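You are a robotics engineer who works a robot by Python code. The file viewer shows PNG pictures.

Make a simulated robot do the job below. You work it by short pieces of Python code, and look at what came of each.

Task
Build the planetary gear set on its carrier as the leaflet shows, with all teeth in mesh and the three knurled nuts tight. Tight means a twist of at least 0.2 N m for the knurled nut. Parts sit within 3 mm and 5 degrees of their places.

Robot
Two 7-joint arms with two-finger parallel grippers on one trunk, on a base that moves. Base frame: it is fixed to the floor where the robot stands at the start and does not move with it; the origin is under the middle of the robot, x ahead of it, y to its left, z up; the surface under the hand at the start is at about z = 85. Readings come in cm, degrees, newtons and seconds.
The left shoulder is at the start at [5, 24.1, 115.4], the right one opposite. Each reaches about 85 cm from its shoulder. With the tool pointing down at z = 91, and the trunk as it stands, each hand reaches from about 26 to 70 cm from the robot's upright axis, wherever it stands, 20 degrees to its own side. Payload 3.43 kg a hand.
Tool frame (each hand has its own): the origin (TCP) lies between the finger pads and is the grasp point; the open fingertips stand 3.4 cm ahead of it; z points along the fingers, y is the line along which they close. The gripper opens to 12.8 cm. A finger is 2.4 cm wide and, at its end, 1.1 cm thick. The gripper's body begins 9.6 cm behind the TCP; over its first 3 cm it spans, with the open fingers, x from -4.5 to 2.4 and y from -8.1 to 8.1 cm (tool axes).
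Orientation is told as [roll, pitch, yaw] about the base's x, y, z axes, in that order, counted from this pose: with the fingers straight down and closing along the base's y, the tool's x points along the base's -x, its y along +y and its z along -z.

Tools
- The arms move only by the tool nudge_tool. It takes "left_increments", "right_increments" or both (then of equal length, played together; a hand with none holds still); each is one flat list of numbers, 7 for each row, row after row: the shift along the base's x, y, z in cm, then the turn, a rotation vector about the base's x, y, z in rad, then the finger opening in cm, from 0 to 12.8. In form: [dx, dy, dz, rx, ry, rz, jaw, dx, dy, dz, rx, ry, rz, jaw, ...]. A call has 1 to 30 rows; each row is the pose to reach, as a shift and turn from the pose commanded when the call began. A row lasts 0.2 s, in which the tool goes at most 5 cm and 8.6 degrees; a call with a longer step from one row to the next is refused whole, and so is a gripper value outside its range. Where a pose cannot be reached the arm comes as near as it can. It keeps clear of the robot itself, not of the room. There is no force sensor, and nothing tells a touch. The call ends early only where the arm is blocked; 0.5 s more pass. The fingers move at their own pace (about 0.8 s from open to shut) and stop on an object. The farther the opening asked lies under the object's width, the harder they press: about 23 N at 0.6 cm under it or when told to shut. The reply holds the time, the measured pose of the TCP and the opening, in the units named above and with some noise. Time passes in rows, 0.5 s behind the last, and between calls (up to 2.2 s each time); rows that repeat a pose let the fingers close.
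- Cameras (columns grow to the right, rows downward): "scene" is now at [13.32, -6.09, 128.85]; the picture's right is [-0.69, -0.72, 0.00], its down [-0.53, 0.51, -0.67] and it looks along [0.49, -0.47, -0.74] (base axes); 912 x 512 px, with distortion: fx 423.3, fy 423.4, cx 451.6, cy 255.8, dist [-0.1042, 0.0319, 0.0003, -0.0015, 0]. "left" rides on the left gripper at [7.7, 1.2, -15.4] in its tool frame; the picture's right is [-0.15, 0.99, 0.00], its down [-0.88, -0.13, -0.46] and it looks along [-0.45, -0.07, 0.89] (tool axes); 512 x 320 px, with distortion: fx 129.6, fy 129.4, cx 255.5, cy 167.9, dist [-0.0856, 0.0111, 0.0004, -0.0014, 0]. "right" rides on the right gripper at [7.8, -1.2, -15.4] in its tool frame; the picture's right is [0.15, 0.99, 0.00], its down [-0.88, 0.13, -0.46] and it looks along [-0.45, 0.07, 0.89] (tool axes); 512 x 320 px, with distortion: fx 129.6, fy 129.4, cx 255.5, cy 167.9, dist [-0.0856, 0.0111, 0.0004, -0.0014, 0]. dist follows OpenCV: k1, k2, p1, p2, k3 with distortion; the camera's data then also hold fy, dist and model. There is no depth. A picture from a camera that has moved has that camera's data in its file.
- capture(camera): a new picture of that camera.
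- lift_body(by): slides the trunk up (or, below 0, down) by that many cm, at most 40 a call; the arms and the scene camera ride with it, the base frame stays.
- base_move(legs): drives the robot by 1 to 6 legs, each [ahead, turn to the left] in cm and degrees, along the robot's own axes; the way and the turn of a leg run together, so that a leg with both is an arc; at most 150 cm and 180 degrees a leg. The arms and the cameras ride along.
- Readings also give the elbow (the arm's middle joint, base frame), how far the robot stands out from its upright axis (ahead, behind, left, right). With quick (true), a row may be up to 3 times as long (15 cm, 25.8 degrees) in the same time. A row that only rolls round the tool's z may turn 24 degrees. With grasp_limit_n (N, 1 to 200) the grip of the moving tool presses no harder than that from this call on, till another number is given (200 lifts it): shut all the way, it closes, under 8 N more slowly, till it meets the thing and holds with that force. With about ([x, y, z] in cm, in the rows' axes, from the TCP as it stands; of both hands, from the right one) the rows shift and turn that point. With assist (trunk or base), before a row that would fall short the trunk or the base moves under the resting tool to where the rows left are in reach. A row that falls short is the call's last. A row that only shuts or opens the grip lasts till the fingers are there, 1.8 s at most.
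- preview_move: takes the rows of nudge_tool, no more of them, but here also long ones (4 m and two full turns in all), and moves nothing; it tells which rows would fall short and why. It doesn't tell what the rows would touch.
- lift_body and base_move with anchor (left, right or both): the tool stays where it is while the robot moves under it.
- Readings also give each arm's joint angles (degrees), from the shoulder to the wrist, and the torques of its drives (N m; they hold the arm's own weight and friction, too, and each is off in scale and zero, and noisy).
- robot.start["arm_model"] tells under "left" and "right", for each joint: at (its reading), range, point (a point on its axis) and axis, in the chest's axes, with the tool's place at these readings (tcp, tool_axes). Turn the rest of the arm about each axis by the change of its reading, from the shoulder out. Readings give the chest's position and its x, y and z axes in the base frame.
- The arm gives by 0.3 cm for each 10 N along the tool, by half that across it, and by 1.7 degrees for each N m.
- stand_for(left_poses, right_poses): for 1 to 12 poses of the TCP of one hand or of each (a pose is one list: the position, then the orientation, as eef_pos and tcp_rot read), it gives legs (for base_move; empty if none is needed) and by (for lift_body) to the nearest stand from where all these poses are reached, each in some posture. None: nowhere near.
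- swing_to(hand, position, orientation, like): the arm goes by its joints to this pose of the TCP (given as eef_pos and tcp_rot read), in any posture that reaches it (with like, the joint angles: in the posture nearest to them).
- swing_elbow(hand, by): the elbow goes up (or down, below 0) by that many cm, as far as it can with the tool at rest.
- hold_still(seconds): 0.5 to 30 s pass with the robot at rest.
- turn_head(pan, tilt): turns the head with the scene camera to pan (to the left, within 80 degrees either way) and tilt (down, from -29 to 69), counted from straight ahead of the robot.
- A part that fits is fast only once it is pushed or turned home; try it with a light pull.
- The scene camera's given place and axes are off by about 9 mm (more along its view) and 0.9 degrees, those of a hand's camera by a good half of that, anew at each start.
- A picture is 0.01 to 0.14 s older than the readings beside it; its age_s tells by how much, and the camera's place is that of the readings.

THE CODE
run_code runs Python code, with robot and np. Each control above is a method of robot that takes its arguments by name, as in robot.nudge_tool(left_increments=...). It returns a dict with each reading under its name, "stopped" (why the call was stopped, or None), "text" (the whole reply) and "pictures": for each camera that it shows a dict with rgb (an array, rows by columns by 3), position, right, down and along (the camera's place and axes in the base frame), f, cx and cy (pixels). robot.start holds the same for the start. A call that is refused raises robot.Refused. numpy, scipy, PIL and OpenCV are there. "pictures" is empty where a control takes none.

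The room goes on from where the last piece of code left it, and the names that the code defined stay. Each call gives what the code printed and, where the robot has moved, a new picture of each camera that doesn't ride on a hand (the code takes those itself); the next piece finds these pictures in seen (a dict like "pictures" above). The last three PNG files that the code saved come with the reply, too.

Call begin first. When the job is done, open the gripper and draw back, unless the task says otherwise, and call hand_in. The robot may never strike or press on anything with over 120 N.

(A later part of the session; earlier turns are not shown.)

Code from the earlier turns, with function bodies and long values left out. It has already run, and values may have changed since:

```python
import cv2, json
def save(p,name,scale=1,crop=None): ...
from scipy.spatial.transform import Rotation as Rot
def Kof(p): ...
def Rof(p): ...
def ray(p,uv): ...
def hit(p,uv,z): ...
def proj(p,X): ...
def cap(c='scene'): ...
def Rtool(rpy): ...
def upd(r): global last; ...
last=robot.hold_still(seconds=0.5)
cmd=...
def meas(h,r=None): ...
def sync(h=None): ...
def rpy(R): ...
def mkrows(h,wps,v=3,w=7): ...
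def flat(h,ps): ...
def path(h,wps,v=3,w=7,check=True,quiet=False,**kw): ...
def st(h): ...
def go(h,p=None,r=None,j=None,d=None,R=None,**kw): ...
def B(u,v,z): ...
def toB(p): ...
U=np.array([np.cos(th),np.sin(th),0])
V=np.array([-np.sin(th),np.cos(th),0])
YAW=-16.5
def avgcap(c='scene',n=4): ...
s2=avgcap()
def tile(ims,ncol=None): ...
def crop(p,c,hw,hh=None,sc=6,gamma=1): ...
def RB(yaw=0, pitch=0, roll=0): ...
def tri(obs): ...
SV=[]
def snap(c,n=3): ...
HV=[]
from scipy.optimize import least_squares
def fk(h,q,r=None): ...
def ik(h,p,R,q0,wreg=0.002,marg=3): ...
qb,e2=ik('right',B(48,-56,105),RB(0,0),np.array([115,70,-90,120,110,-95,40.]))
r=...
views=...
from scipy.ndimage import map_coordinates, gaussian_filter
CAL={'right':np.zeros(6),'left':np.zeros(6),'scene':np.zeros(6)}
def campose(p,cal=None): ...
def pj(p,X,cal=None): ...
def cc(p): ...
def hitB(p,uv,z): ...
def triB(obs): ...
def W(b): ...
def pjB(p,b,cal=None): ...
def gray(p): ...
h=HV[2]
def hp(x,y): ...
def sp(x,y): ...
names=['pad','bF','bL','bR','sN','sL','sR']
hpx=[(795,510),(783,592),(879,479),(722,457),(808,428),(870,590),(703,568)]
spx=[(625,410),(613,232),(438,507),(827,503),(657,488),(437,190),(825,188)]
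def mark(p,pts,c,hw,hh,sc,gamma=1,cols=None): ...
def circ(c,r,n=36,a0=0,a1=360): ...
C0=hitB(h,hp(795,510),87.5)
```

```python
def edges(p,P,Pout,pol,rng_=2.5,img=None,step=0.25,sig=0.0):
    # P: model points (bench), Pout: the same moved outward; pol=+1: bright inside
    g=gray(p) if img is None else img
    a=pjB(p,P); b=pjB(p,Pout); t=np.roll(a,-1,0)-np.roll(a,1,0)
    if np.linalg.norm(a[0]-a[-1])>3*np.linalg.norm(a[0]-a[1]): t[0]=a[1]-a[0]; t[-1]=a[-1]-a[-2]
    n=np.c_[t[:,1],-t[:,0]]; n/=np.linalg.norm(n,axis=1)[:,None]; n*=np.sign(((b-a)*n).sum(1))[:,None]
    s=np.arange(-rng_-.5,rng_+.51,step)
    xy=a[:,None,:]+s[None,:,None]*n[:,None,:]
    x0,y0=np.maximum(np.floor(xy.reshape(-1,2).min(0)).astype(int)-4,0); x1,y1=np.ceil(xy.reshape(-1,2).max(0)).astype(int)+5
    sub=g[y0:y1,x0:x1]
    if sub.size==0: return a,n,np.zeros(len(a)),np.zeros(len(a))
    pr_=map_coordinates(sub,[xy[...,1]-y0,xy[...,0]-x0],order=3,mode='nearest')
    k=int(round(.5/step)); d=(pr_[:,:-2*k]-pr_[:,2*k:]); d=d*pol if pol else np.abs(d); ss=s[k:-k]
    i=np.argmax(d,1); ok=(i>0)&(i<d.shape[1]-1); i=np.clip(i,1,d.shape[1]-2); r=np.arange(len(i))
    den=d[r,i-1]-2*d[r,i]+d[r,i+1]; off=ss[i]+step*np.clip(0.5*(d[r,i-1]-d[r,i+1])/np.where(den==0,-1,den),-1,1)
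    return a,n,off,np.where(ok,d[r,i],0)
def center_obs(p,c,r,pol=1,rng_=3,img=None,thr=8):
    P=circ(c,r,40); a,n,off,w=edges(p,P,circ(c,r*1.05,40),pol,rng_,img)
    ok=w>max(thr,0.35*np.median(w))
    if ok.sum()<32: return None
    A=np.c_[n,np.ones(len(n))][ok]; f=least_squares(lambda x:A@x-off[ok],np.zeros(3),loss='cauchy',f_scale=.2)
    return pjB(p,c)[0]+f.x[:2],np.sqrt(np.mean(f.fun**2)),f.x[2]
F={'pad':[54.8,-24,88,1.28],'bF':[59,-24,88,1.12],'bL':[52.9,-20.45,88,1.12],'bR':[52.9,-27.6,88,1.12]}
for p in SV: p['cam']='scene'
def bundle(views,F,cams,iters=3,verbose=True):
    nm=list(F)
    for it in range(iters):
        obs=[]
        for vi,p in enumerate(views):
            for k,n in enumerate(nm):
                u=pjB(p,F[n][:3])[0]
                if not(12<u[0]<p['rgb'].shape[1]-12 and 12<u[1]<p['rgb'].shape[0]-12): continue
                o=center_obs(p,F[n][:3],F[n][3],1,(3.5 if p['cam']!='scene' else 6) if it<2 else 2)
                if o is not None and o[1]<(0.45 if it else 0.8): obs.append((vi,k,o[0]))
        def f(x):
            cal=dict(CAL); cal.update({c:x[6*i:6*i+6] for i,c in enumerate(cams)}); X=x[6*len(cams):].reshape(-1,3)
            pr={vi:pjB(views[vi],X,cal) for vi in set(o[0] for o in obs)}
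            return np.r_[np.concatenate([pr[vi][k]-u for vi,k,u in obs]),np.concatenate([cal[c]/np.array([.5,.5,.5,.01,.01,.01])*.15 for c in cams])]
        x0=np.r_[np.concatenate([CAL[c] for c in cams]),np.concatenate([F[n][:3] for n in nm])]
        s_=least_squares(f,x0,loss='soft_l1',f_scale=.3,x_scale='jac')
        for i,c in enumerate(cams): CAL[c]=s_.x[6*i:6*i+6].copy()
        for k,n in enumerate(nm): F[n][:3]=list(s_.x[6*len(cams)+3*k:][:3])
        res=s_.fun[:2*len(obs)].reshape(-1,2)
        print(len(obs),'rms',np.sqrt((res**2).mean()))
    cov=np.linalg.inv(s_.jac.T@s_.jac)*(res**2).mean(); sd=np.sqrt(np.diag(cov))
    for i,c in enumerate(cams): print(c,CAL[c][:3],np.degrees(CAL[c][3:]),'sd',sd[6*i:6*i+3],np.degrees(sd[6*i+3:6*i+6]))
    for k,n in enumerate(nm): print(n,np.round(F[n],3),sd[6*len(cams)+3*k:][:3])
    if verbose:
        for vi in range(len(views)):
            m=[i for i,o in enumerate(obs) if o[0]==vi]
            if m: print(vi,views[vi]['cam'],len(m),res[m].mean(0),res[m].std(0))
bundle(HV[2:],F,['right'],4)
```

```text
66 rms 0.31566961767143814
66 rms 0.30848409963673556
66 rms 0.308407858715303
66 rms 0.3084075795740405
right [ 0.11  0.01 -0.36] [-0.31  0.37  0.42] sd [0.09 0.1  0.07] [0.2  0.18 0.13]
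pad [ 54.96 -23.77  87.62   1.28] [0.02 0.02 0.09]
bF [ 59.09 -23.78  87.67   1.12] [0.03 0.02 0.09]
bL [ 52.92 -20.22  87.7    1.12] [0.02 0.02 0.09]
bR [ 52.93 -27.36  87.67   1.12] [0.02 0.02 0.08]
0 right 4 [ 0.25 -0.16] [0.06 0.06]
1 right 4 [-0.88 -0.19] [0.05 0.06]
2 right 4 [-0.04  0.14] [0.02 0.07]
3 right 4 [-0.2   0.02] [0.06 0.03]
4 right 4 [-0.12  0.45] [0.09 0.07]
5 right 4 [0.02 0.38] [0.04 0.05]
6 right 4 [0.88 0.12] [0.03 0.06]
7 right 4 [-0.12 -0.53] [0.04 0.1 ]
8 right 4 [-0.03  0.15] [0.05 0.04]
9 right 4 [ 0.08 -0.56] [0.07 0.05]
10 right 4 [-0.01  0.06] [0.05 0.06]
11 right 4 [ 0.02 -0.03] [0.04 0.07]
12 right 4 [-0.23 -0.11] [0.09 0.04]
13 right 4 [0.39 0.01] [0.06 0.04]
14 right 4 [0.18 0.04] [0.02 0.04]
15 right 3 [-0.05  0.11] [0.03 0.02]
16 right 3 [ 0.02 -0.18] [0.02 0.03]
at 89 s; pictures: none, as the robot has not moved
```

```python
def visoff(p,names=('pad','bF','bL','bR')):
    o=[]
    for n in names:
        c=center_obs(p,F[n][:3],F[n][3],1,2.5)
        if c is not None and c[1]<0.45: o.append(hitB(p,c[0],F[n][2])-np.array(F[n][:3]))
    return np.mean(o,0)[:2],len(o)
np.set_printoptions(precision=3)
go('right',p=B(55,-23.8,96),R=RB(0,0),quiet=True)
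def rep(tag):
    p=snap('right',1); tp,tR=meas('right'); 
    print(tag,'t',last['t'],'err',toB(tp-cmd['right']['p']),np.array(last['right_tcp_rot']),'vis',visoff(p),'cam',toB(p['position']),last['chest position'],last['robot x, y, heading'])
for i in range(3):
    rep('hold'); upd(robot.hold_still(seconds=1))
for d in [(0,.5,0),(0,.5,0),(0,-.5,0),(0,-.5,0),(0,-.5,0),(.5,0,0),(.5,0,0),(-.5,0,0),(-.5,0,0),(0,0,1),(0,0,-1)]:
    go('right',d=W(np.array(d)),quiet=True); rep(str(d))
```

```text
hold t 90.4 err [ 0.154 -0.047  0.02 ] [  0.3   0.  -16.6] vis (array([-0.019, -0.02 ]), 4) cam [ 47.181 -25.062 111.38 ] [10.65, -23.68, 117.43] [10.7, -23.9, -16.8]
hold t 91.4 err [ 0.177 -0.02   0.03 ] [  0.2   0.1 -16.6] vis (array([-0.002, -0.104]), 4) cam [ 47.26  -25.049 111.43 ] [10.65, -23.69, 117.43] [10.7, -23.9, -16.8]
hold t 92.4 err [ 0.175 -0.01   0.02 ] [  0.2   0.1 -16.6] vis (array([ 0.006, -0.11 ]), 4) cam [ 47.26  -25.049 111.43 ] [10.65, -23.69, 117.43] [10.7, -23.9, -16.8]
(0, 0.5, 0) t 93.9 err [ 0.105 -0.134  0.06 ] [  0.    0.1 -16.5] vis (array([-0.039, -0.119]), 4) cam [ 47.196 -24.619 111.56 ] [10.65, -23.68, 117.43] [10.7, -23.9, -16.8]
(0, 0.5, 0) t 94.6 err [ 0.056  0.06  -0.02 ] [  0.2   0.2 -16.6] vis (array([ 0.042, -0.061]), 4) cam [ 47.321 -24.019 111.35 ] [10.65, -23.69, 117.43] [10.7, -23.9, -16.8]
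(0, -0.5, 0) t 95.3 err [-0.032 -0.06  -0.04 ] [  0.3   0.2 -16.6] vis (array([0.024, 0.005]), 4) cam [ 47.191 -24.569 111.52 ] [10.64, -23.69, 117.43] [10.7, -23.9, -16.8]
(0, -0.5, 0) t 95.9 err [ 0.054 -0.025  0.12 ] [  0.3   0.2 -16.6] vis (array([-0.016,  0.075]), 4) cam [ 47.093 -24.942 111.42 ] [10.64, -23.7, 117.43] [10.7, -23.9, -16.8]
(0, -0.5, 0) t 96.5 err [0.017 0.036 0.07 ] [  0.2   0.  -16.4] vis (array([ 0.023, -0.11 ]), 4) cam [ 47.133 -25.535 111.49 ] [10.64, -23.69, 117.43] [10.7, -23.9, -16.8]
(0.5, 0, 0) t 97.0 err [0.051 0.028 0.05 ] [  0.2   0.2 -16.7] vis (array([0.02 , 0.059]), 4) cam [ 47.763 -25.442 111.34 ] [10.66, -23.69, 117.43] [10.7, -23.9, -16.8]
(0.5, 0, 0) t 97.5 err [ 0.005 -0.025 -0.05 ] [  0.2   0.2 -16.7] vis (array([0.041, 0.048]), 4) cam [ 48.21  -25.508 111.38 ] [10.66, -23.69, 117.43] [10.7, -23.9, -16.8]
(-0.5, 0, 0) t 98.1 err [ 0.099 -0.062  0.   ] [  0.2   0.1 -16.7] vis (array([0.075, 0.04 ]), 4) cam [ 47.814 -25.438 111.4  ] [10.64, -23.69, 117.43] [10.7, -23.9, -16.8]
(-0.5, 0, 0) t 98.5 err [-0.002 -0.042  0.04 ] [  0.2   0.1 -16.7] vis (array([0.025, 0.071]), 4) cam [ 47.178 -25.511 111.5  ] [10.63, -23.69, 117.43] [10.69, -23.9, -16.8]
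(0, 0, 1) t 99.2 err [ 0.082 -0.007 -0.1  ] [  0.2   0.2 -16.7] vis (array([-0.106, -0.042]), 4) cam [ 47.182 -25.489 112.4  ] [10.65, -23.68, 117.43] [10.7, -23.9, -16.8]
(0, 0, -1) t 99.8 err [0.081 0.066 0.14 ] [  0.2   0.2 -16.7] vis (array([ 0.121, -0.018]), 4) cam [ 47.306 -25.484 111.42 ] [10.65, -23.69, 117.43] [10.7, -23.9, -16.8]
at 100 s; pictures: scene
```

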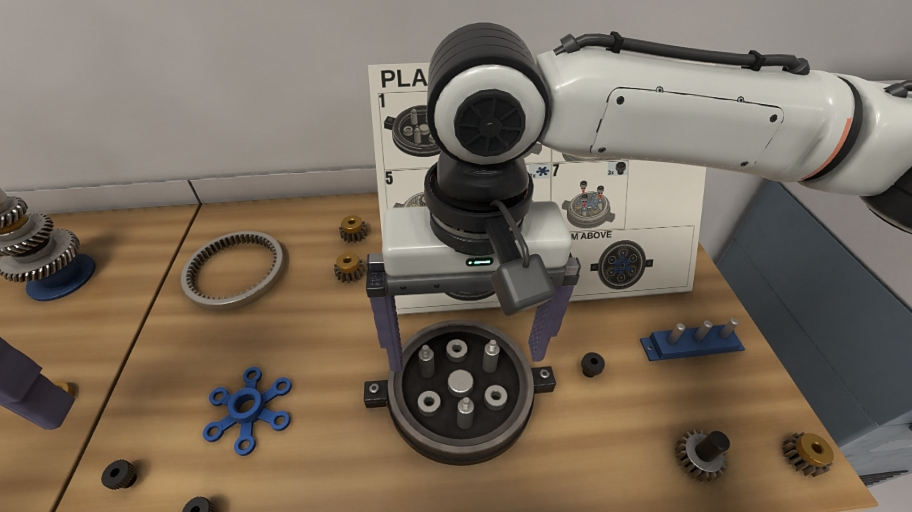

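```python
MN={}
for hh,pp,rr,dd,aa in [('right',[7.8,-1.2,-15.4],[.15,.99,0],[-.88,.13,-.46],[-.45,.07,.89]),('left',[7.7,1.2,-15.4],[-.15,.99,0],[-.88,-.13,-.46],[-.45,-.07,.89])]:
    MN[hh]=(np.array(pp),Rof(dict(right=rr,down=dd,along=aa)))
mp=np.array([p['tR'].T@(p['position']-p['tp']) for p in HV]); mR=Rot.from_matrix([p['tR'].T@Rof(p) for p in HV])
print(mp.mean(0),mp.std(0),np.degrees((mR*mR.mean().inv()).as_rotvec()).std(0))
MN['right']=(mp.mean(0),mR.mean().as_matrix())
def withpose(p,tp,tR):
    q=dict(p); m=MN[p['cam']]; R=tR@m[1]; q.update(position=tp+tR@m[0],right=R[:,0],down=R[:,1],along=R[:,2],_R=R); return q
HVc=[withpose(HV[2],B(57,-23.7,96),RB())]+[withpose(p,B(u,v,z),RB(y,pt,ro)) for p,(u,v,z,y,pt,ro) in zip(HV[3:],views)]
cal0=dict(CAL); F0={k:list(v) for k,v in F.items()}
print('commanded'); bundle(HVc,F,['right'],2)
print('eef reading'); bundle([withpose(p,p['tp'],p['tR']) for p in HV[2:]],F,['right'],2)
```

```text
[  7.8    -1.113 -15.399] [0.122 0.105 0.08 ] [0.08  0.109 0.099]
commanded
66 rms 0.22482970506048006
66 rms 0.2247000851731211
right [ 0.004 -0.167 -0.358] [-0.701  0.649  0.06 ] sd [0.068 0.072 0.05 ] [0.137 0.139 0.094]
pad [ 54.984 -23.745  87.536   1.28 ] [0.014 0.014 0.061]
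bF [ 59.137 -23.724  87.584   1.12 ] [0.018 0.018 0.064]
bL [ 52.915 -20.207  87.624   1.12 ] [0.015 0.016 0.06 ]
bR [ 52.979 -27.354  87.596   1.12 ] [0.015 0.015 0.062]
0 right 4 [ 0.495 -0.489] [0.034 0.049]
1 right 4 [0.174 0.115] [0.057 0.046]
2 right 4 [-0.033  0.08 ] [0.033 0.042]
3 right 4 [-0.098 -0.043] [0.05  0.023]
4 right 4 [-0.369  0.357] [0.138 0.066]
5 right 4 [0.146 0.085] [0.075 0.063]
6 right 4 [-0.114 -0.059] [0.054 0.073]
7 right 4 [-0.034  0.034] [0.026 0.008]
8 right 4 [-0.36 -0.16] [0.089 0.07 ]
9 right 4 [0.007 0.023] [0.074 0.073]
10 right 4 [ 0.219 -0.181] [0.086 0.045]
11 right 4 [-0.192  0.017] [0.045 0.092]
12 right 4 [0.07  0.162] [0.067 0.066]
13 right 4 [0.157 0.449] [0.061 0.038]
14 right 4 [ 0.201 -0.154] [0.049 0.069]
15 right 3 [-0.193 -0.041] [0.031 0.047]
16 right 3 [-0.049 -0.255] [0.07 0.08]
eef reading
66 rms 0.29814050987881363
66 rms 0.29745095102969143
right [-0.085 -0.174 -0.287] [-0.631  0.891 -0.057] sd [0.127 0.1   0.063] [0.192 0.261 0.149]
pad [ 55.041 -23.748  87.422   1.28 ] [0.02  0.022 0.085]
bF [ 59.215 -23.706  87.455   1.12 ] [0.025 0.026 0.089]
bL [ 52.953 -20.209  87.509   1.12 ] [0.021 0.025 0.086]
bR [ 53.045 -27.369  87.486   1.12 ] [0.023 0.023 0.088]
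0 right 4 [0.538 0.124] [0.033 0.047]
1 right 4 [-0.472  0.112] [0.055 0.03 ]
2 right 4 [-0.095 -0.431] [0.039 0.068]
3 right 4 [ 0.299 -0.358] [0.062 0.035]
4 right 4 [ 0.273 -0.187] [0.073 0.059]
5 right 4 [0.253 0.047] [0.063 0.043]
6 right 4 [-0.405 -0.038] [0.038 0.042]
7 right 4 [-0.027  0.379] [0.027 0.034]
8 right 4 [-0.299 -0.201] [0.101 0.059]
9 right 4 [0.579 0.419] [0.062 0.071]
10 right 4 [-0.02  -0.082] [0.109 0.075]
11 right 4 [0.223 0.044] [0.044 0.074]
12 right 4 [0.18  0.267] [0.044 0.13 ]
13 right 4 [-0.385 -0.255] [0.065 0.05 ]
14 right 4 [-0.545  0.028] [0.035 0.036]
15 right 3 [-0.083  0.194] [0.075 0.031]
16 right 3 [-0.068  0.013] [0.116 0.054]
at 100 s; pictures: none, as the robot has not moved
```

```python
def fuse(p,cp,cR,wc=0.5):
    m=MN[p['cam']]; R2=Rof(p)@m[1].T; p2=p['position']-R2@m[0]
    w=np.array([wc,(1-wc)/2,(1-wc)/2])
    tR=Rot.from_matrix([cR,p['tR'],R2]).mean(w).as_matrix()
    tp=w[0]*cp+w[1]*p['tp']+w[2]*(p['position']-tR@m[0])
    q=withpose(p,tp,tR); q['fp']=tp; q['fR']=tR; return q
def hsnap(h,n=2,wc=0.5):
    p=snap(h,n); return fuse(p,cmd[h]['p'].copy(),cmd[h]['R'].copy(),wc)
cps=[(B(57,-23.7,96),RB())]+[(B(u,v,z),RB(y,pt,ro)) for (u,v,z,y,pt,ro) in views]
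print('mean eef-cmd',np.mean([p['tp']-c[0] for p,c in zip(HV[2:],cps)],0),np.degrees(np.mean([Rot.from_matrix(p['tR']@c[1].T).as_rotvec() for p,c in zip(HV[2:],cps)],0)))
HF=[fuse(p,*c) for p,c in zip(HV[2:],cps)]
bundle(HF,F,['right'],2,False)
CAL['scene']=np.zeros(6)
bundle(HF+SV+[s2],F,['right','scene'],5,True)
```

```text
mean eef-cmd [ 0.049 -0.025  0.014] [ 0.027 -0.02   0.023]
66 rms 0.15071727631377352
66 rms 0.1507464831108634
right [-0.003 -0.12  -0.33 ] [-0.569  0.669  0.103] sd [0.041 0.044 0.03 ] [0.084 0.083 0.056]
pad [ 54.996 -23.751  87.51    1.28 ] [0.009 0.009 0.038]
bF [ 59.15  -23.729  87.554   1.12 ] [0.012 0.01  0.04 ]
bL [ 52.927 -20.21   87.596   1.12 ] [0.009 0.01  0.038]
bR [ 52.989 -27.358  87.565   1.12 ] [0.009 0.009 0.037]
83 rms 0.15485533411936375
88 rms 0.14554846658222206
88 rms 0.14551565155768934
88 rms 0.14551574760362251
88 rms 0.14551573674811946
right [-0.008 -0.117 -0.311] [-0.555  0.687  0.064] sd [0.039 0.041 0.026] [0.081 0.079 0.051]
scene [0.135 0.865 1.284] [ 0.034 -0.167 -0.637] sd [0.077 0.083 0.038] [0.107 0.089 0.039]
pad [ 55.003 -23.754  87.547   1.28 ] [0.008 0.006 0.029]
bF [ 59.147 -23.719  87.532   1.12 ] [0.011 0.007 0.033]
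bL [ 52.921 -20.221  87.58    1.12 ] [0.008 0.007 0.03 ]
bR [ 52.994 -27.35   87.552   1.12 ] [0.008 0.007 0.03 ]
0 right 4 [ 0.424 -0.254] [0.058 0.013]
1 right 4 [-0.227  0.092] [0.085 0.051]
2 right 4 [-0.038  0.009] [0.042 0.093]
3 right 4 [ 0.005 -0.077] [0.073 0.024]
4 right 4 [-0.06   0.221] [0.082 0.096]
5 right 4 [0.106 0.166] [0.061 0.09 ]
6 right 4 [ 0.031 -0.019] [0.057 0.046]
7 right 4 [-0.067 -0.032] [0.035 0.017]
8 right 4 [-0.28  -0.127] [0.054 0.058]
9 right 4 [ 0.145 -0.004] [0.082 0.066]
10 right 4 [ 0.1   -0.097] [0.093 0.059]
11 right 4 [-0.035 -0.007] [0.076 0.121]
12 right 4 [-0.014  0.071] [0.094 0.075]
13 right 4 [0.099 0.231] [0.025 0.039]
14 right 4 [ 0.009 -0.058] [0.032 0.073]
15 right 3 [-0.106  0.103] [0.069 0.075]
16 right 3 [-0.002 -0.208] [0.034 0.089]
17 scene 4 [0.013 0.06 ] [0.057 0.041]
18 scene 4 [ 0.053 -0.028] [0.063 0.02 ]
19 scene 4 [ 0.056 -0.059] [0.064 0.073]
20 scene 2 [-0.003  0.029] [0.025 0.046]
21 scene 4 [0.046 0.108] [0.055 0.069]
22 scene 4 [-0.209 -0.091] [0.066 0.028]
at 100 s; pictures: none, as the robot has not moved
```

```python
def fitc(views,x,pol,free=(0,1,2,3),side=None,rngs=(3,2,1.5,1.2),img=None,thr=4,n=72,arc=None,quiet=False):
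    # side: 'far' / 'near' uses only that half as seen from each camera
    x=np.array(x,float); free=list(free)
    for rg_ in rngs:
        D=[]
        for p in views:
            P=circ(x[:3],x[3],n); a,nn,off,w=edges(p,P,circ(x[:3],x[3]*1.05,n),pol,rg_,img(p) if img else None)
            ok=(w>thr)&(a[:,0]>3)&(a[:,1]>3)&(a[:,0]<p['rgb'].shape[1]-3)&(a[:,1]<p['rgb'].shape[0]-3)
            if side:
                dv=x[:2]-toB(campose(p)[0])[:2]; dv/=np.linalg.norm(dv); cs=(P[:,:2]-x[:2])@dv/x[3]
                ok&=(cs>-0.1) if side=='far' else (cs<0.1)
            if arc is not None: ok&=arc(p,P)
            D.append((p,ok,a+nn*off[:,None],nn))
        def f(y):
            z=x.copy(); z[free]=y; P=circ(z[:3],z[3],n)
            return np.concatenate([((pjB(p,P)-e)*nn).sum(1)[ok] for p,ok,e,nn in D])
        s_=least_squares(f,x[free],loss='cauchy',f_scale=.25); x[free]=s_.x
    if not quiet: print('circle',x,'n',len(s_.fun),'mad',round(float(np.median(np.abs(s_.fun))),3))
    return x
CC=np.array([55.01,-23.76])
allv=HF+SV
top=fitc(SV+HF[:4]+HF[5:7],[55.01,-23.76,88,8.0],-1,side='far')
rin=fitc(allv,[55.01,-23.76,88,7.3],-1,side='near')
led=fitc(allv,[55.01,-23.76,87.3,6.5],-1)
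p=SV[0]; c=pjB(p,[55,-23.76,88])[0]
save(mark(p,[circ(top[:3],top[3],90),circ(rin[:3],rin[3],90),circ(led[:3],led[3],90),circ([55,-23.76,85],top[3],90)],c,100,90,8,0.7,[(255,0,0),(0,255,0),(0,128,255),(255,255,0)]),'a.png')
```

```text
circle [ 55.038 -23.771  87.789   7.958] n 280 mad 0.11
circle [ 55.018 -23.767  88.011   7.268] n 784 mad 0.158
circle [ 55.017 -23.767  87.521   6.391] n 1460 mad 0.16
at 100 s; pictures: a.png
```

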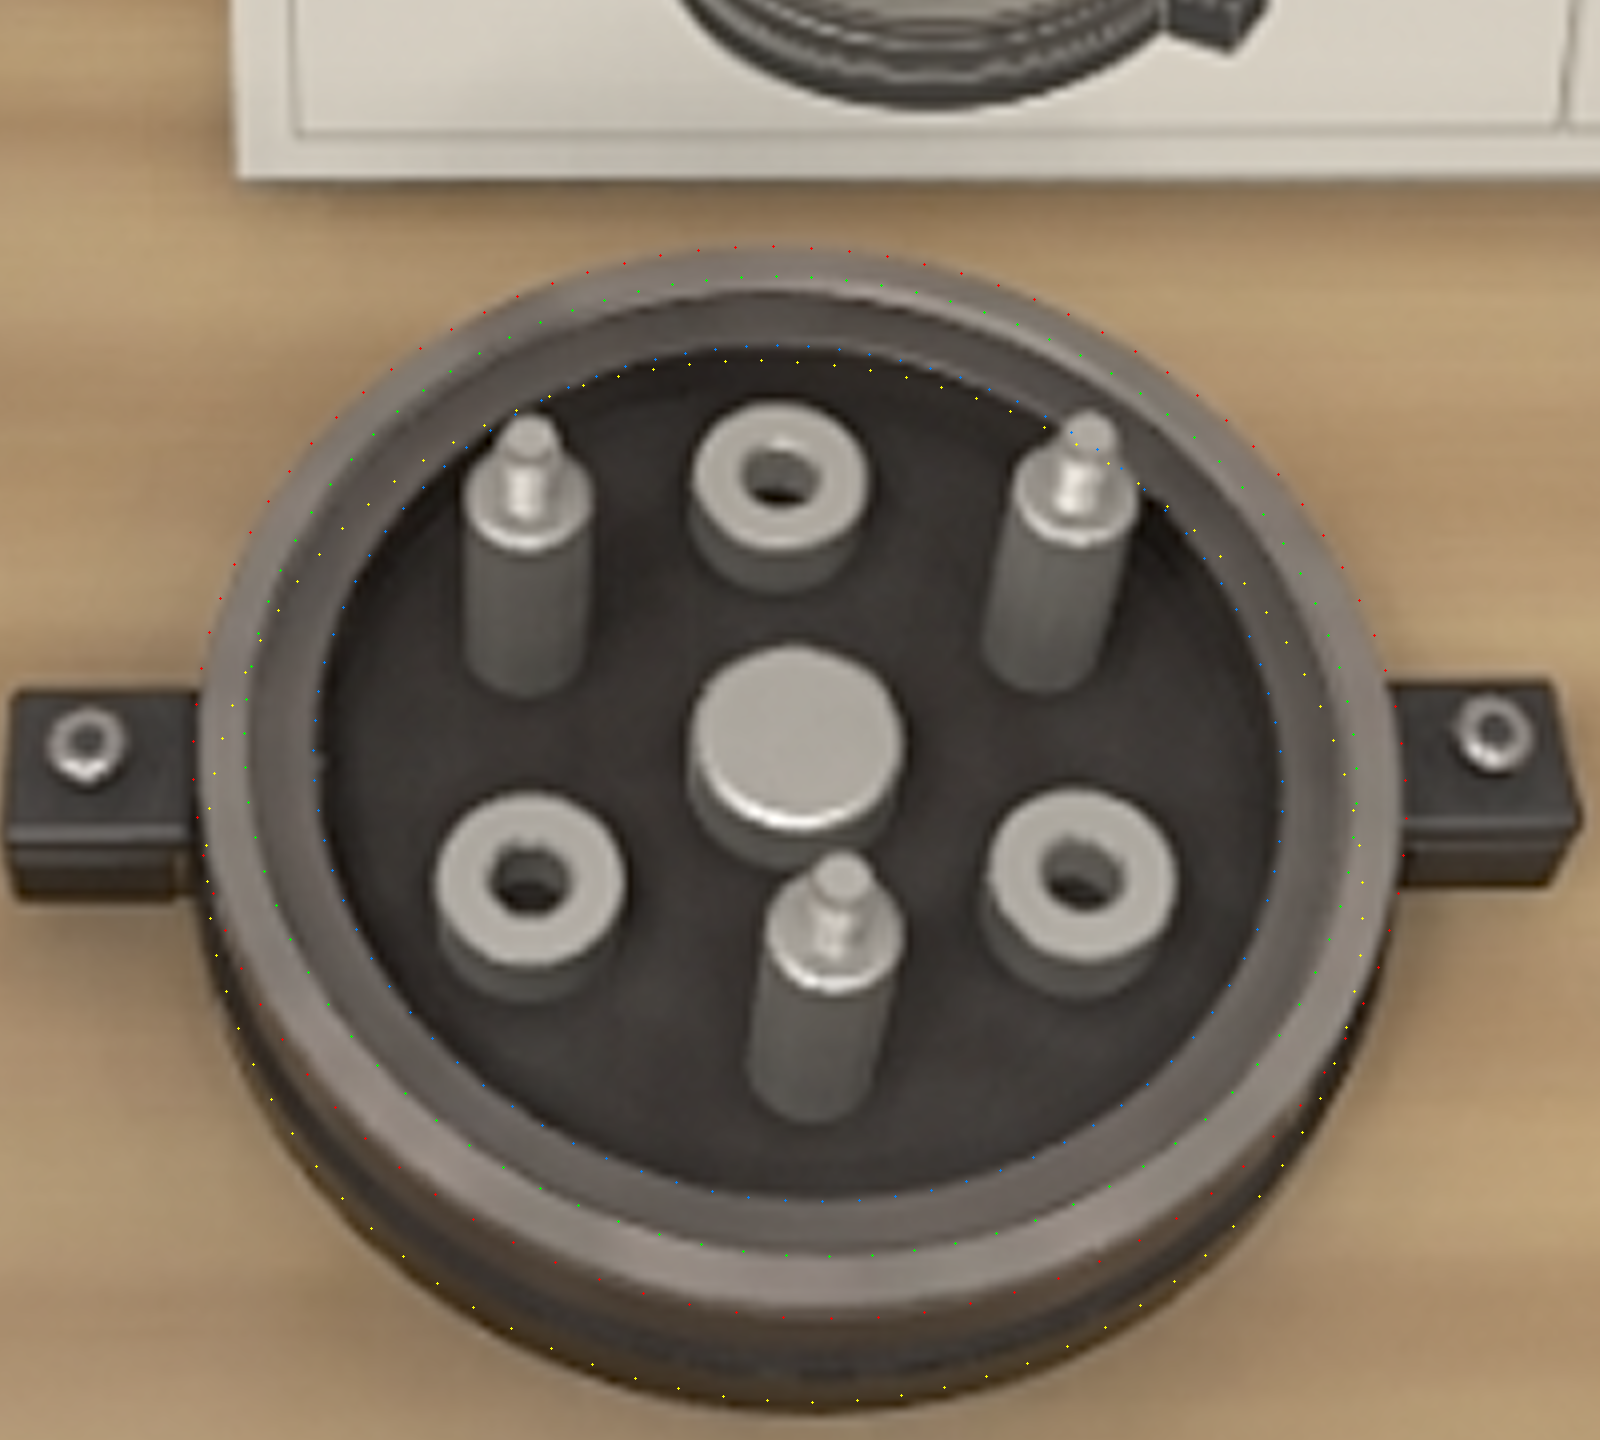

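```python
p=SV[0]; c0=pjB(p,[55,-23.76,88])[0]
def pp(x,y): return (c0[0]-100+x/8,c0[1]-90+y/8)
def zat(p,uv,xy):
    o=toB(campose(p)[0]); d=toB(ray(cc(p),uv)[0]); t=(np.array(xy)-o[:2])@d[:2]/(d[:2]@d[:2]); return o+t*d
ang0=np.degrees(np.arctan2(-23.719+23.76,59.147-55.02))
print([ (np.degrees(np.arctan2(F[n][1]+23.763,F[n][0]-55.02)),np.hypot(F[n][1]+23.763,F[n][0]-55.02)) for n in ['bF','bL','bR']])
CC=np.array([55.02,-23.763]); A0=0.5
def pos(a,r=4.125): return CC+r*np.array([np.cos(np.radians(a+A0)),np.sin(np.radians(a+A0))])
for a,top_,sh,bot in [(60,(528,436),(529,495),(526,645)),(-60,(1090,433),(1076,490),(1045,640)),(180,(843,876),(834,928),(812,1062))]:
    print(a,pos(a),zat(p,pp(*top_),pos(a)),zat(p,pp(*sh),pos(a)),zat(p,pp(*bot),pos(a)))
    fitc(SV,[*pos(a),90.6,.78],1,rngs=(2,1.5,1.2))
    fitc(HF+SV,[*pos(a),90.6,.78],1,rngs=(2,1.5,1.2))
def blue(p):
    if '_b' not in p: p['_b']=p['f32'][...,2]-p['f32'][...,0]
    return p['_b']
rv=[SV[0],SV[1],SV[3],SV[4],s2]
ring0=hitB(SV[1],(1347-912,251),86.6); print(ring0)
rg=fitc(rv,[*ring0,7.2],1,img=blue,rngs=(5,3,2,1.5),side='far')
rg=fitc(rv,rg,1,img=blue,rngs=(3,2,1.5))
save(tile([mark(p,[circ(rg[:3],rg[3],90),circ([*rg[:2],85],rg[3],90)],pjB(p,rg[:3])[0],62,50,8,0.8,[(255,0,0),(0,255,0)]) for p in rv[:4]],2),'a.png')
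```

```text
[(np.float64(0.6146612255699161), np.float64(4.127727038714254)), (np.float64(120.6577424137804), np.float64(4.11706868032607)), (np.float64(-119.45577390308028), np.float64(4.119508174531848))]
60 [ 57.051 -20.173] [ 57.051 -20.171  91.539] [ 57.051 -20.193  90.195] [ 57.051 -20.178  86.458]
circle [ 57.026 -20.18   90.223   0.805] n 315 mad 0.093
circle [ 57.029 -20.177  90.22    0.814] n 1442 mad 0.176
-60 [ 57.114 -27.317] [ 57.117 -27.306  91.55 ] [ 57.119 -27.301  90.246] [ 57.099 -27.364  86.538]
circle [ 57.104 -27.3    90.215   0.802] n 314 mad 0.097
circle [ 57.105 -27.304  90.207   0.806] n 1429 mad 0.18
180 [ 50.895 -23.799] [ 50.893 -23.809  91.594] [ 50.893 -23.81   90.269] [ 50.889 -23.827  86.504]
circle [ 50.898 -23.813  90.233   0.797] n 278 mad 0.104
circle [ 50.878 -23.805  90.259   0.799] n 1447 mad 0.156
[74.9    6.323 86.6  ]
circle [75.511  6.77  86.619  7.058] n 191 mad 0.075
circle [75.491  6.753 86.596  7.091] n 360 mad 0.115
at 100 s; pictures: a.png
```

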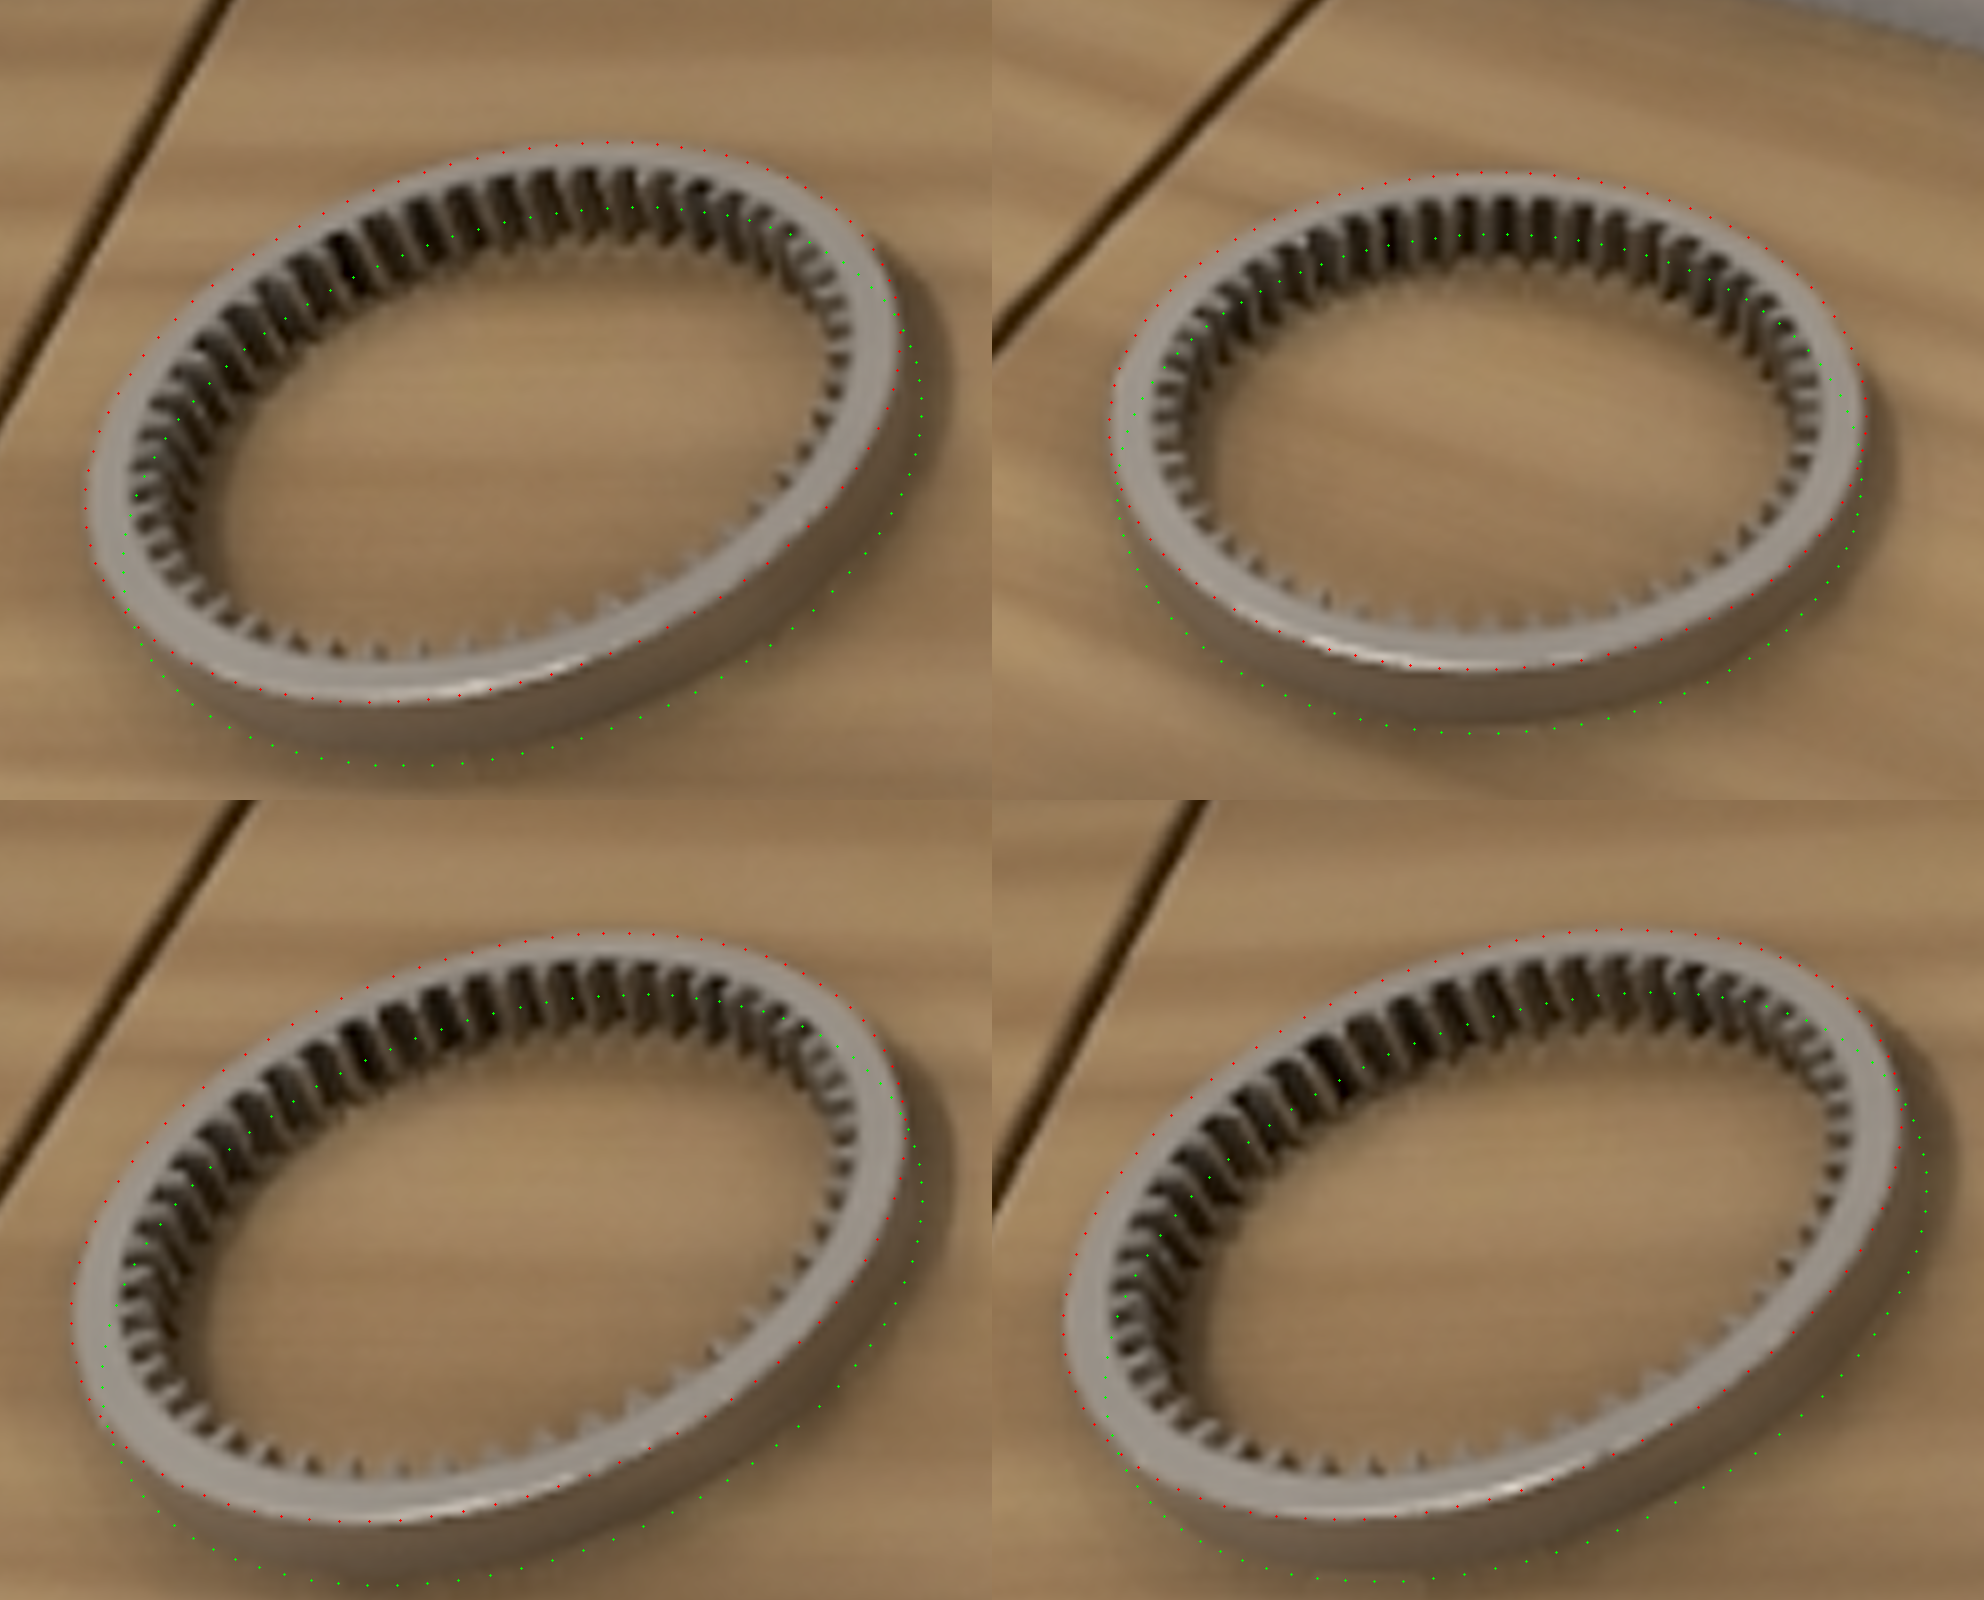

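```python
off=np.array([0.049,-0.025,0.014]); cmd['right']['p']+=off
HF=[fuse(p,c[0]+off,c[1]) for p,c in zip(HV[2:],cps)]
path('right',[dict(p=B(54,-24,102)),dict(p=B(46,-56,104),R=RB(0))])
lv=[(52,0,102,0,0,0),(56,-23.8,96,0,0,0),(55,-24,96,40,0,0),(54,-24,97,75,0,0),(58,-24,98,0,-20,0),(53,-22,99,0,10,10),(55,-24,96,-45,0,0),(55,-22,96,-90,0,0),(53,-24,99,-90,0,-18),(55,-24,104,-135,0,0),(53,-24,96,-180,0,0),(55,-20,96,-60,-12,10),(56,-24,106,0,0,0),(57,-15,96,0,0,0)]
LV=[];lc=[]
for u,v,z,y,pt,ro in lv:
    try:
        go('left',p=B(u,v,z),R=RB(y,pt,ro),quiet=True); upd(robot.hold_still(seconds=0.5)); st('left'); LV.append(snap('left',2)); lc.append((cmd['left']['p'].copy(),cmd['left']['R'].copy()))
    except RuntimeError as e: print(u,v,z,y,str(e)[:300])
```

```text
right p [ 28.12 -66.81 103.99] rpy [  0.2   0.1 -16.5] err [-0.081 -0.051 -0.01 ] rerr [ 0.22   0.039 -0.   ] w 12.8 q [  95   89  -73  131  105 -106   44]
left p [ 49.69 -14.72 102.07] rpy [  0.2  -0.2 -16.8] err [-0.169  0.049  0.07 ] rerr [ 0.134 -0.249 -0.3  ] w 12.79 q [  90   52  -73  127  100 -104   76]
left p [ 47.04 -38.66  96.05] rpy [  0.2   0.  -16.6] err [0.106 0.065 0.05 ] rerr [ 0.192 -0.057 -0.1  ] w 12.79 q [ 86   7 -82  95  86 -98  88]
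left p [ 45.88 -38.7   95.99] rpy [ 0.2 -0.3 23.4] err [-0.039 -0.067 -0.01 ] rerr [ 0.303 -0.196 -0.099] w 12.79 q [ 84   6 -81  97  85 -99 130]
left p [ 44.94 -38.39  97.06] rpy [ 0.1 -0.2 58.5] err [-0.02  -0.041  0.06 ] rerr [ 0.223 -0.019  0.   ] w 12.79 q [  84    6  -79   99   86 -102  167]
left p [ 48.77 -39.34  98.14] rpy [  0.  -20.2 -16.6] err [-0.025  0.145  0.14 ] rerr [-0.057 -0.192 -0.1  ] w 12.79 q [ 95   7 -90 107  75 -92 100]
left p [ 44.69 -36.03  99.11] rpy [  9.8   9.9 -15. ] err [0.121 0.117 0.11 ] rerr [-0.321  0.14  -0.194] w 12.79 q [  96    3  -89   89  105 -101   88]
left p [ 45.86 -38.55  95.96] rpy [  0.   -0.2 -61.5] err [-0.059  0.083 -0.04 ] rerr [-0.176 -0.095  0.   ] w 12.79 q [ 92   7 -89  97  92 -90  45]
left p [ 46.55 -36.62  96.03] rpy [   0.1    0.  -106.6] err [0.063 0.095 0.03 ] rerr [-0.028 -0.096 -0.1  ] w 12.79 q [ 91  11 -88 101  91 -92   0]
left p [ 43.95 -38.18  99.08] rpy [   0.1  -17.9 -106.4] err [-0.051 -0.116  0.08 ] rerr [ 0.069 -0.12   0.131] w 12.79 q [ 88  20 -81 112  90 -80   2]
left p [ 45.92 -38.54 104.03] rpy [   0.    -0.2 -151.3] err [0.001 0.093 0.03 ] rerr [-0.096  0.176  0.2  ] w 12.79 q [  97    6  -80   94   98 -100  -45]
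left p [ 43.87 -38.17  96.15] rpy [ -0.2   0.  163.6] err [-0.131 -0.106  0.15 ] rerr [ 0.192 -0.057  0.1  ] w 12.79 q [ 89   7 -86 101  90 -94 -86]
left p [ 47.04 -34.7   96.01] rpy [ 15.4   2.9 -77.3] err [-0.015  0.097  0.01 ] rerr [ 0.159 -0.031 -0.12 ] w 12.79 q [ 94   7 -92 106  83 -99  38]
left p [ 47.07 -38.88 106.04] rpy [  0.2   0.  -16.5] err [0.192 0.037 0.04 ] rerr [ 0.192 -0.057 -0.   ] w 12.79 q [102   6 -82  91 103 -99  87]
left p [ 50.21 -30.53  95.97] rpy [  0.2   0.  -16.5] err [-0.182  0.041 -0.03 ] rerr [ 0.192 -0.057  0.   ] w 12.79 q [ 93  23 -90 106  93 -91  84]
at 137 s; pictures: scene
```

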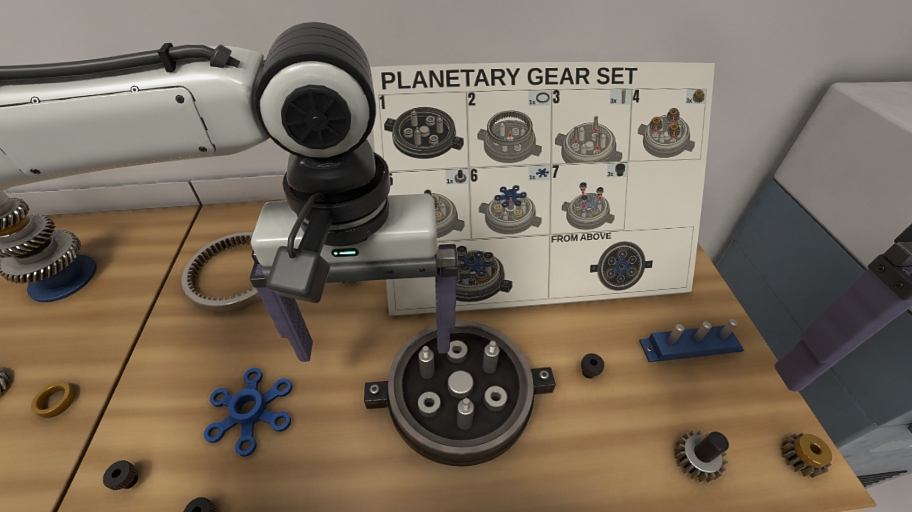

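```python
mp=np.array([p['tR'].T@(p['position']-p['tp']) for p in LV]); mR=Rot.from_matrix([p['tR'].T@Rof(p) for p in LV])
print(mp.mean(0)); MN['left']=(np.array([7.7,1.2,-15.4]),mR.mean().as_matrix())
offl=np.mean([p['tp']-c[0] for p,c in zip(LV,lc)],0); print(offl)
cmd['left']['p']+=offl
LF=[fuse(p,c[0]+offl,c[1]) for p,c in zip(LV,lc)]
bundle(LF[1:],{k:list(v) for k,v in F.items()},['left'],4,False)
bundle(HF+LF[1:]+SV+[s2],F,['right','left','scene'],3,False)
RV=[]
for u,v,z,y in [(66,0,98,0),(75.5,6.75,96,0),(75.5,6.75,94,-60),(75.5,6.75,93,0)]:
    go('left',p=B(u,v,z),R=RB(y)); RV.append(hsnap('left'))
rg2=fitc(RV[1:],rg,1,img=blue,rngs=(3,2,1.5))
rg3=fitc(RV[1:]+rv,rg,1,img=blue,rngs=(3,2,1.5))
save(tile([mark(p,[circ(rg2[:3],rg2[3],90),circ([*rg2[:2],85],rg2[3],90)],pjB(p,rg2[:3])[0],62,50,8,0.8,[(255,0,0),(0,255,0)]) for p in RV],2),'a.png')
```

```text
[  7.77    1.123 -15.364]
[-0.015  0.035  0.049]
25 rms 0.13826562796890082
51 rms 0.14357987654124474
51 rms 0.14388064757923913
51 rms 0.1438749350772353
left [-0.333 -0.613 -0.251] [ 0.098  0.296 -0.214] sd [0.043 0.051 0.033] [0.095 0.091 0.07 ]
pad [ 55.03  -23.781  87.455   1.28 ] [0.01  0.011 0.05 ]
bF [ 59.198 -23.768  87.5     1.12 ] [0.015 0.012 0.051]
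bL [ 52.955 -20.227  87.516   1.12 ] [0.01  0.011 0.051]
bR [ 53.012 -27.387  87.532   1.12 ] [0.012 0.014 0.051]
139 rms 0.150615664200283
139 rms 0.15079795103126015
139 rms 0.15079970656411523
right [-0.002 -0.122 -0.318] [-0.56   0.663  0.088] sd [0.041 0.042 0.025] [0.083 0.083 0.051]
left [-0.329 -0.575 -0.223] [ 0.162  0.303 -0.261] sd [0.044 0.046 0.029] [0.095 0.092 0.06 ]
scene [0.103 0.826 1.276] [ 0.023 -0.114 -0.641] sd [0.08  0.083 0.037] [0.107 0.092 0.041]
pad [ 55.03  -23.767  87.54    1.28 ] [0.007 0.005 0.026]
bF [ 59.179 -23.739  87.536   1.12 ] [0.009 0.006 0.029]
bL [ 52.952 -20.23   87.573   1.12 ] [0.006 0.006 0.026]
bR [ 53.018 -27.365  87.561   1.12 ] [0.007 0.006 0.026]
left p [ 63.28 -18.63  97.9 ] rpy [  0.    0.1 -16.6] err [-0.002  0.115 -0.1  ] rerr [ 0.028  0.096 -0.1  ] w 12.79 q [ 94  41 -90  95  94 -93  54]
left p [ 74.34 -14.88  95.78] rpy [  0.2   0.1 -16.5] err [ 0.032  0.091 -0.22 ] rerr [ 0.22   0.039 -0.   ] w 12.79 q [ 91  35 -89  66  90 -92  31]
left p [ 74.36 -14.98  93.97] rpy [  0.   -0.1 -76.4] err [ 0.052 -0.009 -0.03 ] rerr [-0.097 -0.023  0.1  ] w 12.79 q [ 88  35 -87  66  88 -91 -29]
left p [ 74.43 -14.87  92.91] rpy [  0.2   0.  -16.2] err [ 0.122  0.101 -0.09 ] rerr [ 0.192 -0.056  0.3  ] w 12.79 q [ 85  35 -84  66  85 -92  31]
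circle [75.69   6.85  86.571  7.137] n 215 mad 0.234
circle [75.69   6.832 86.446  7.127] n 573 mad 0.172
at 144 s; pictures: scene, a.png
```

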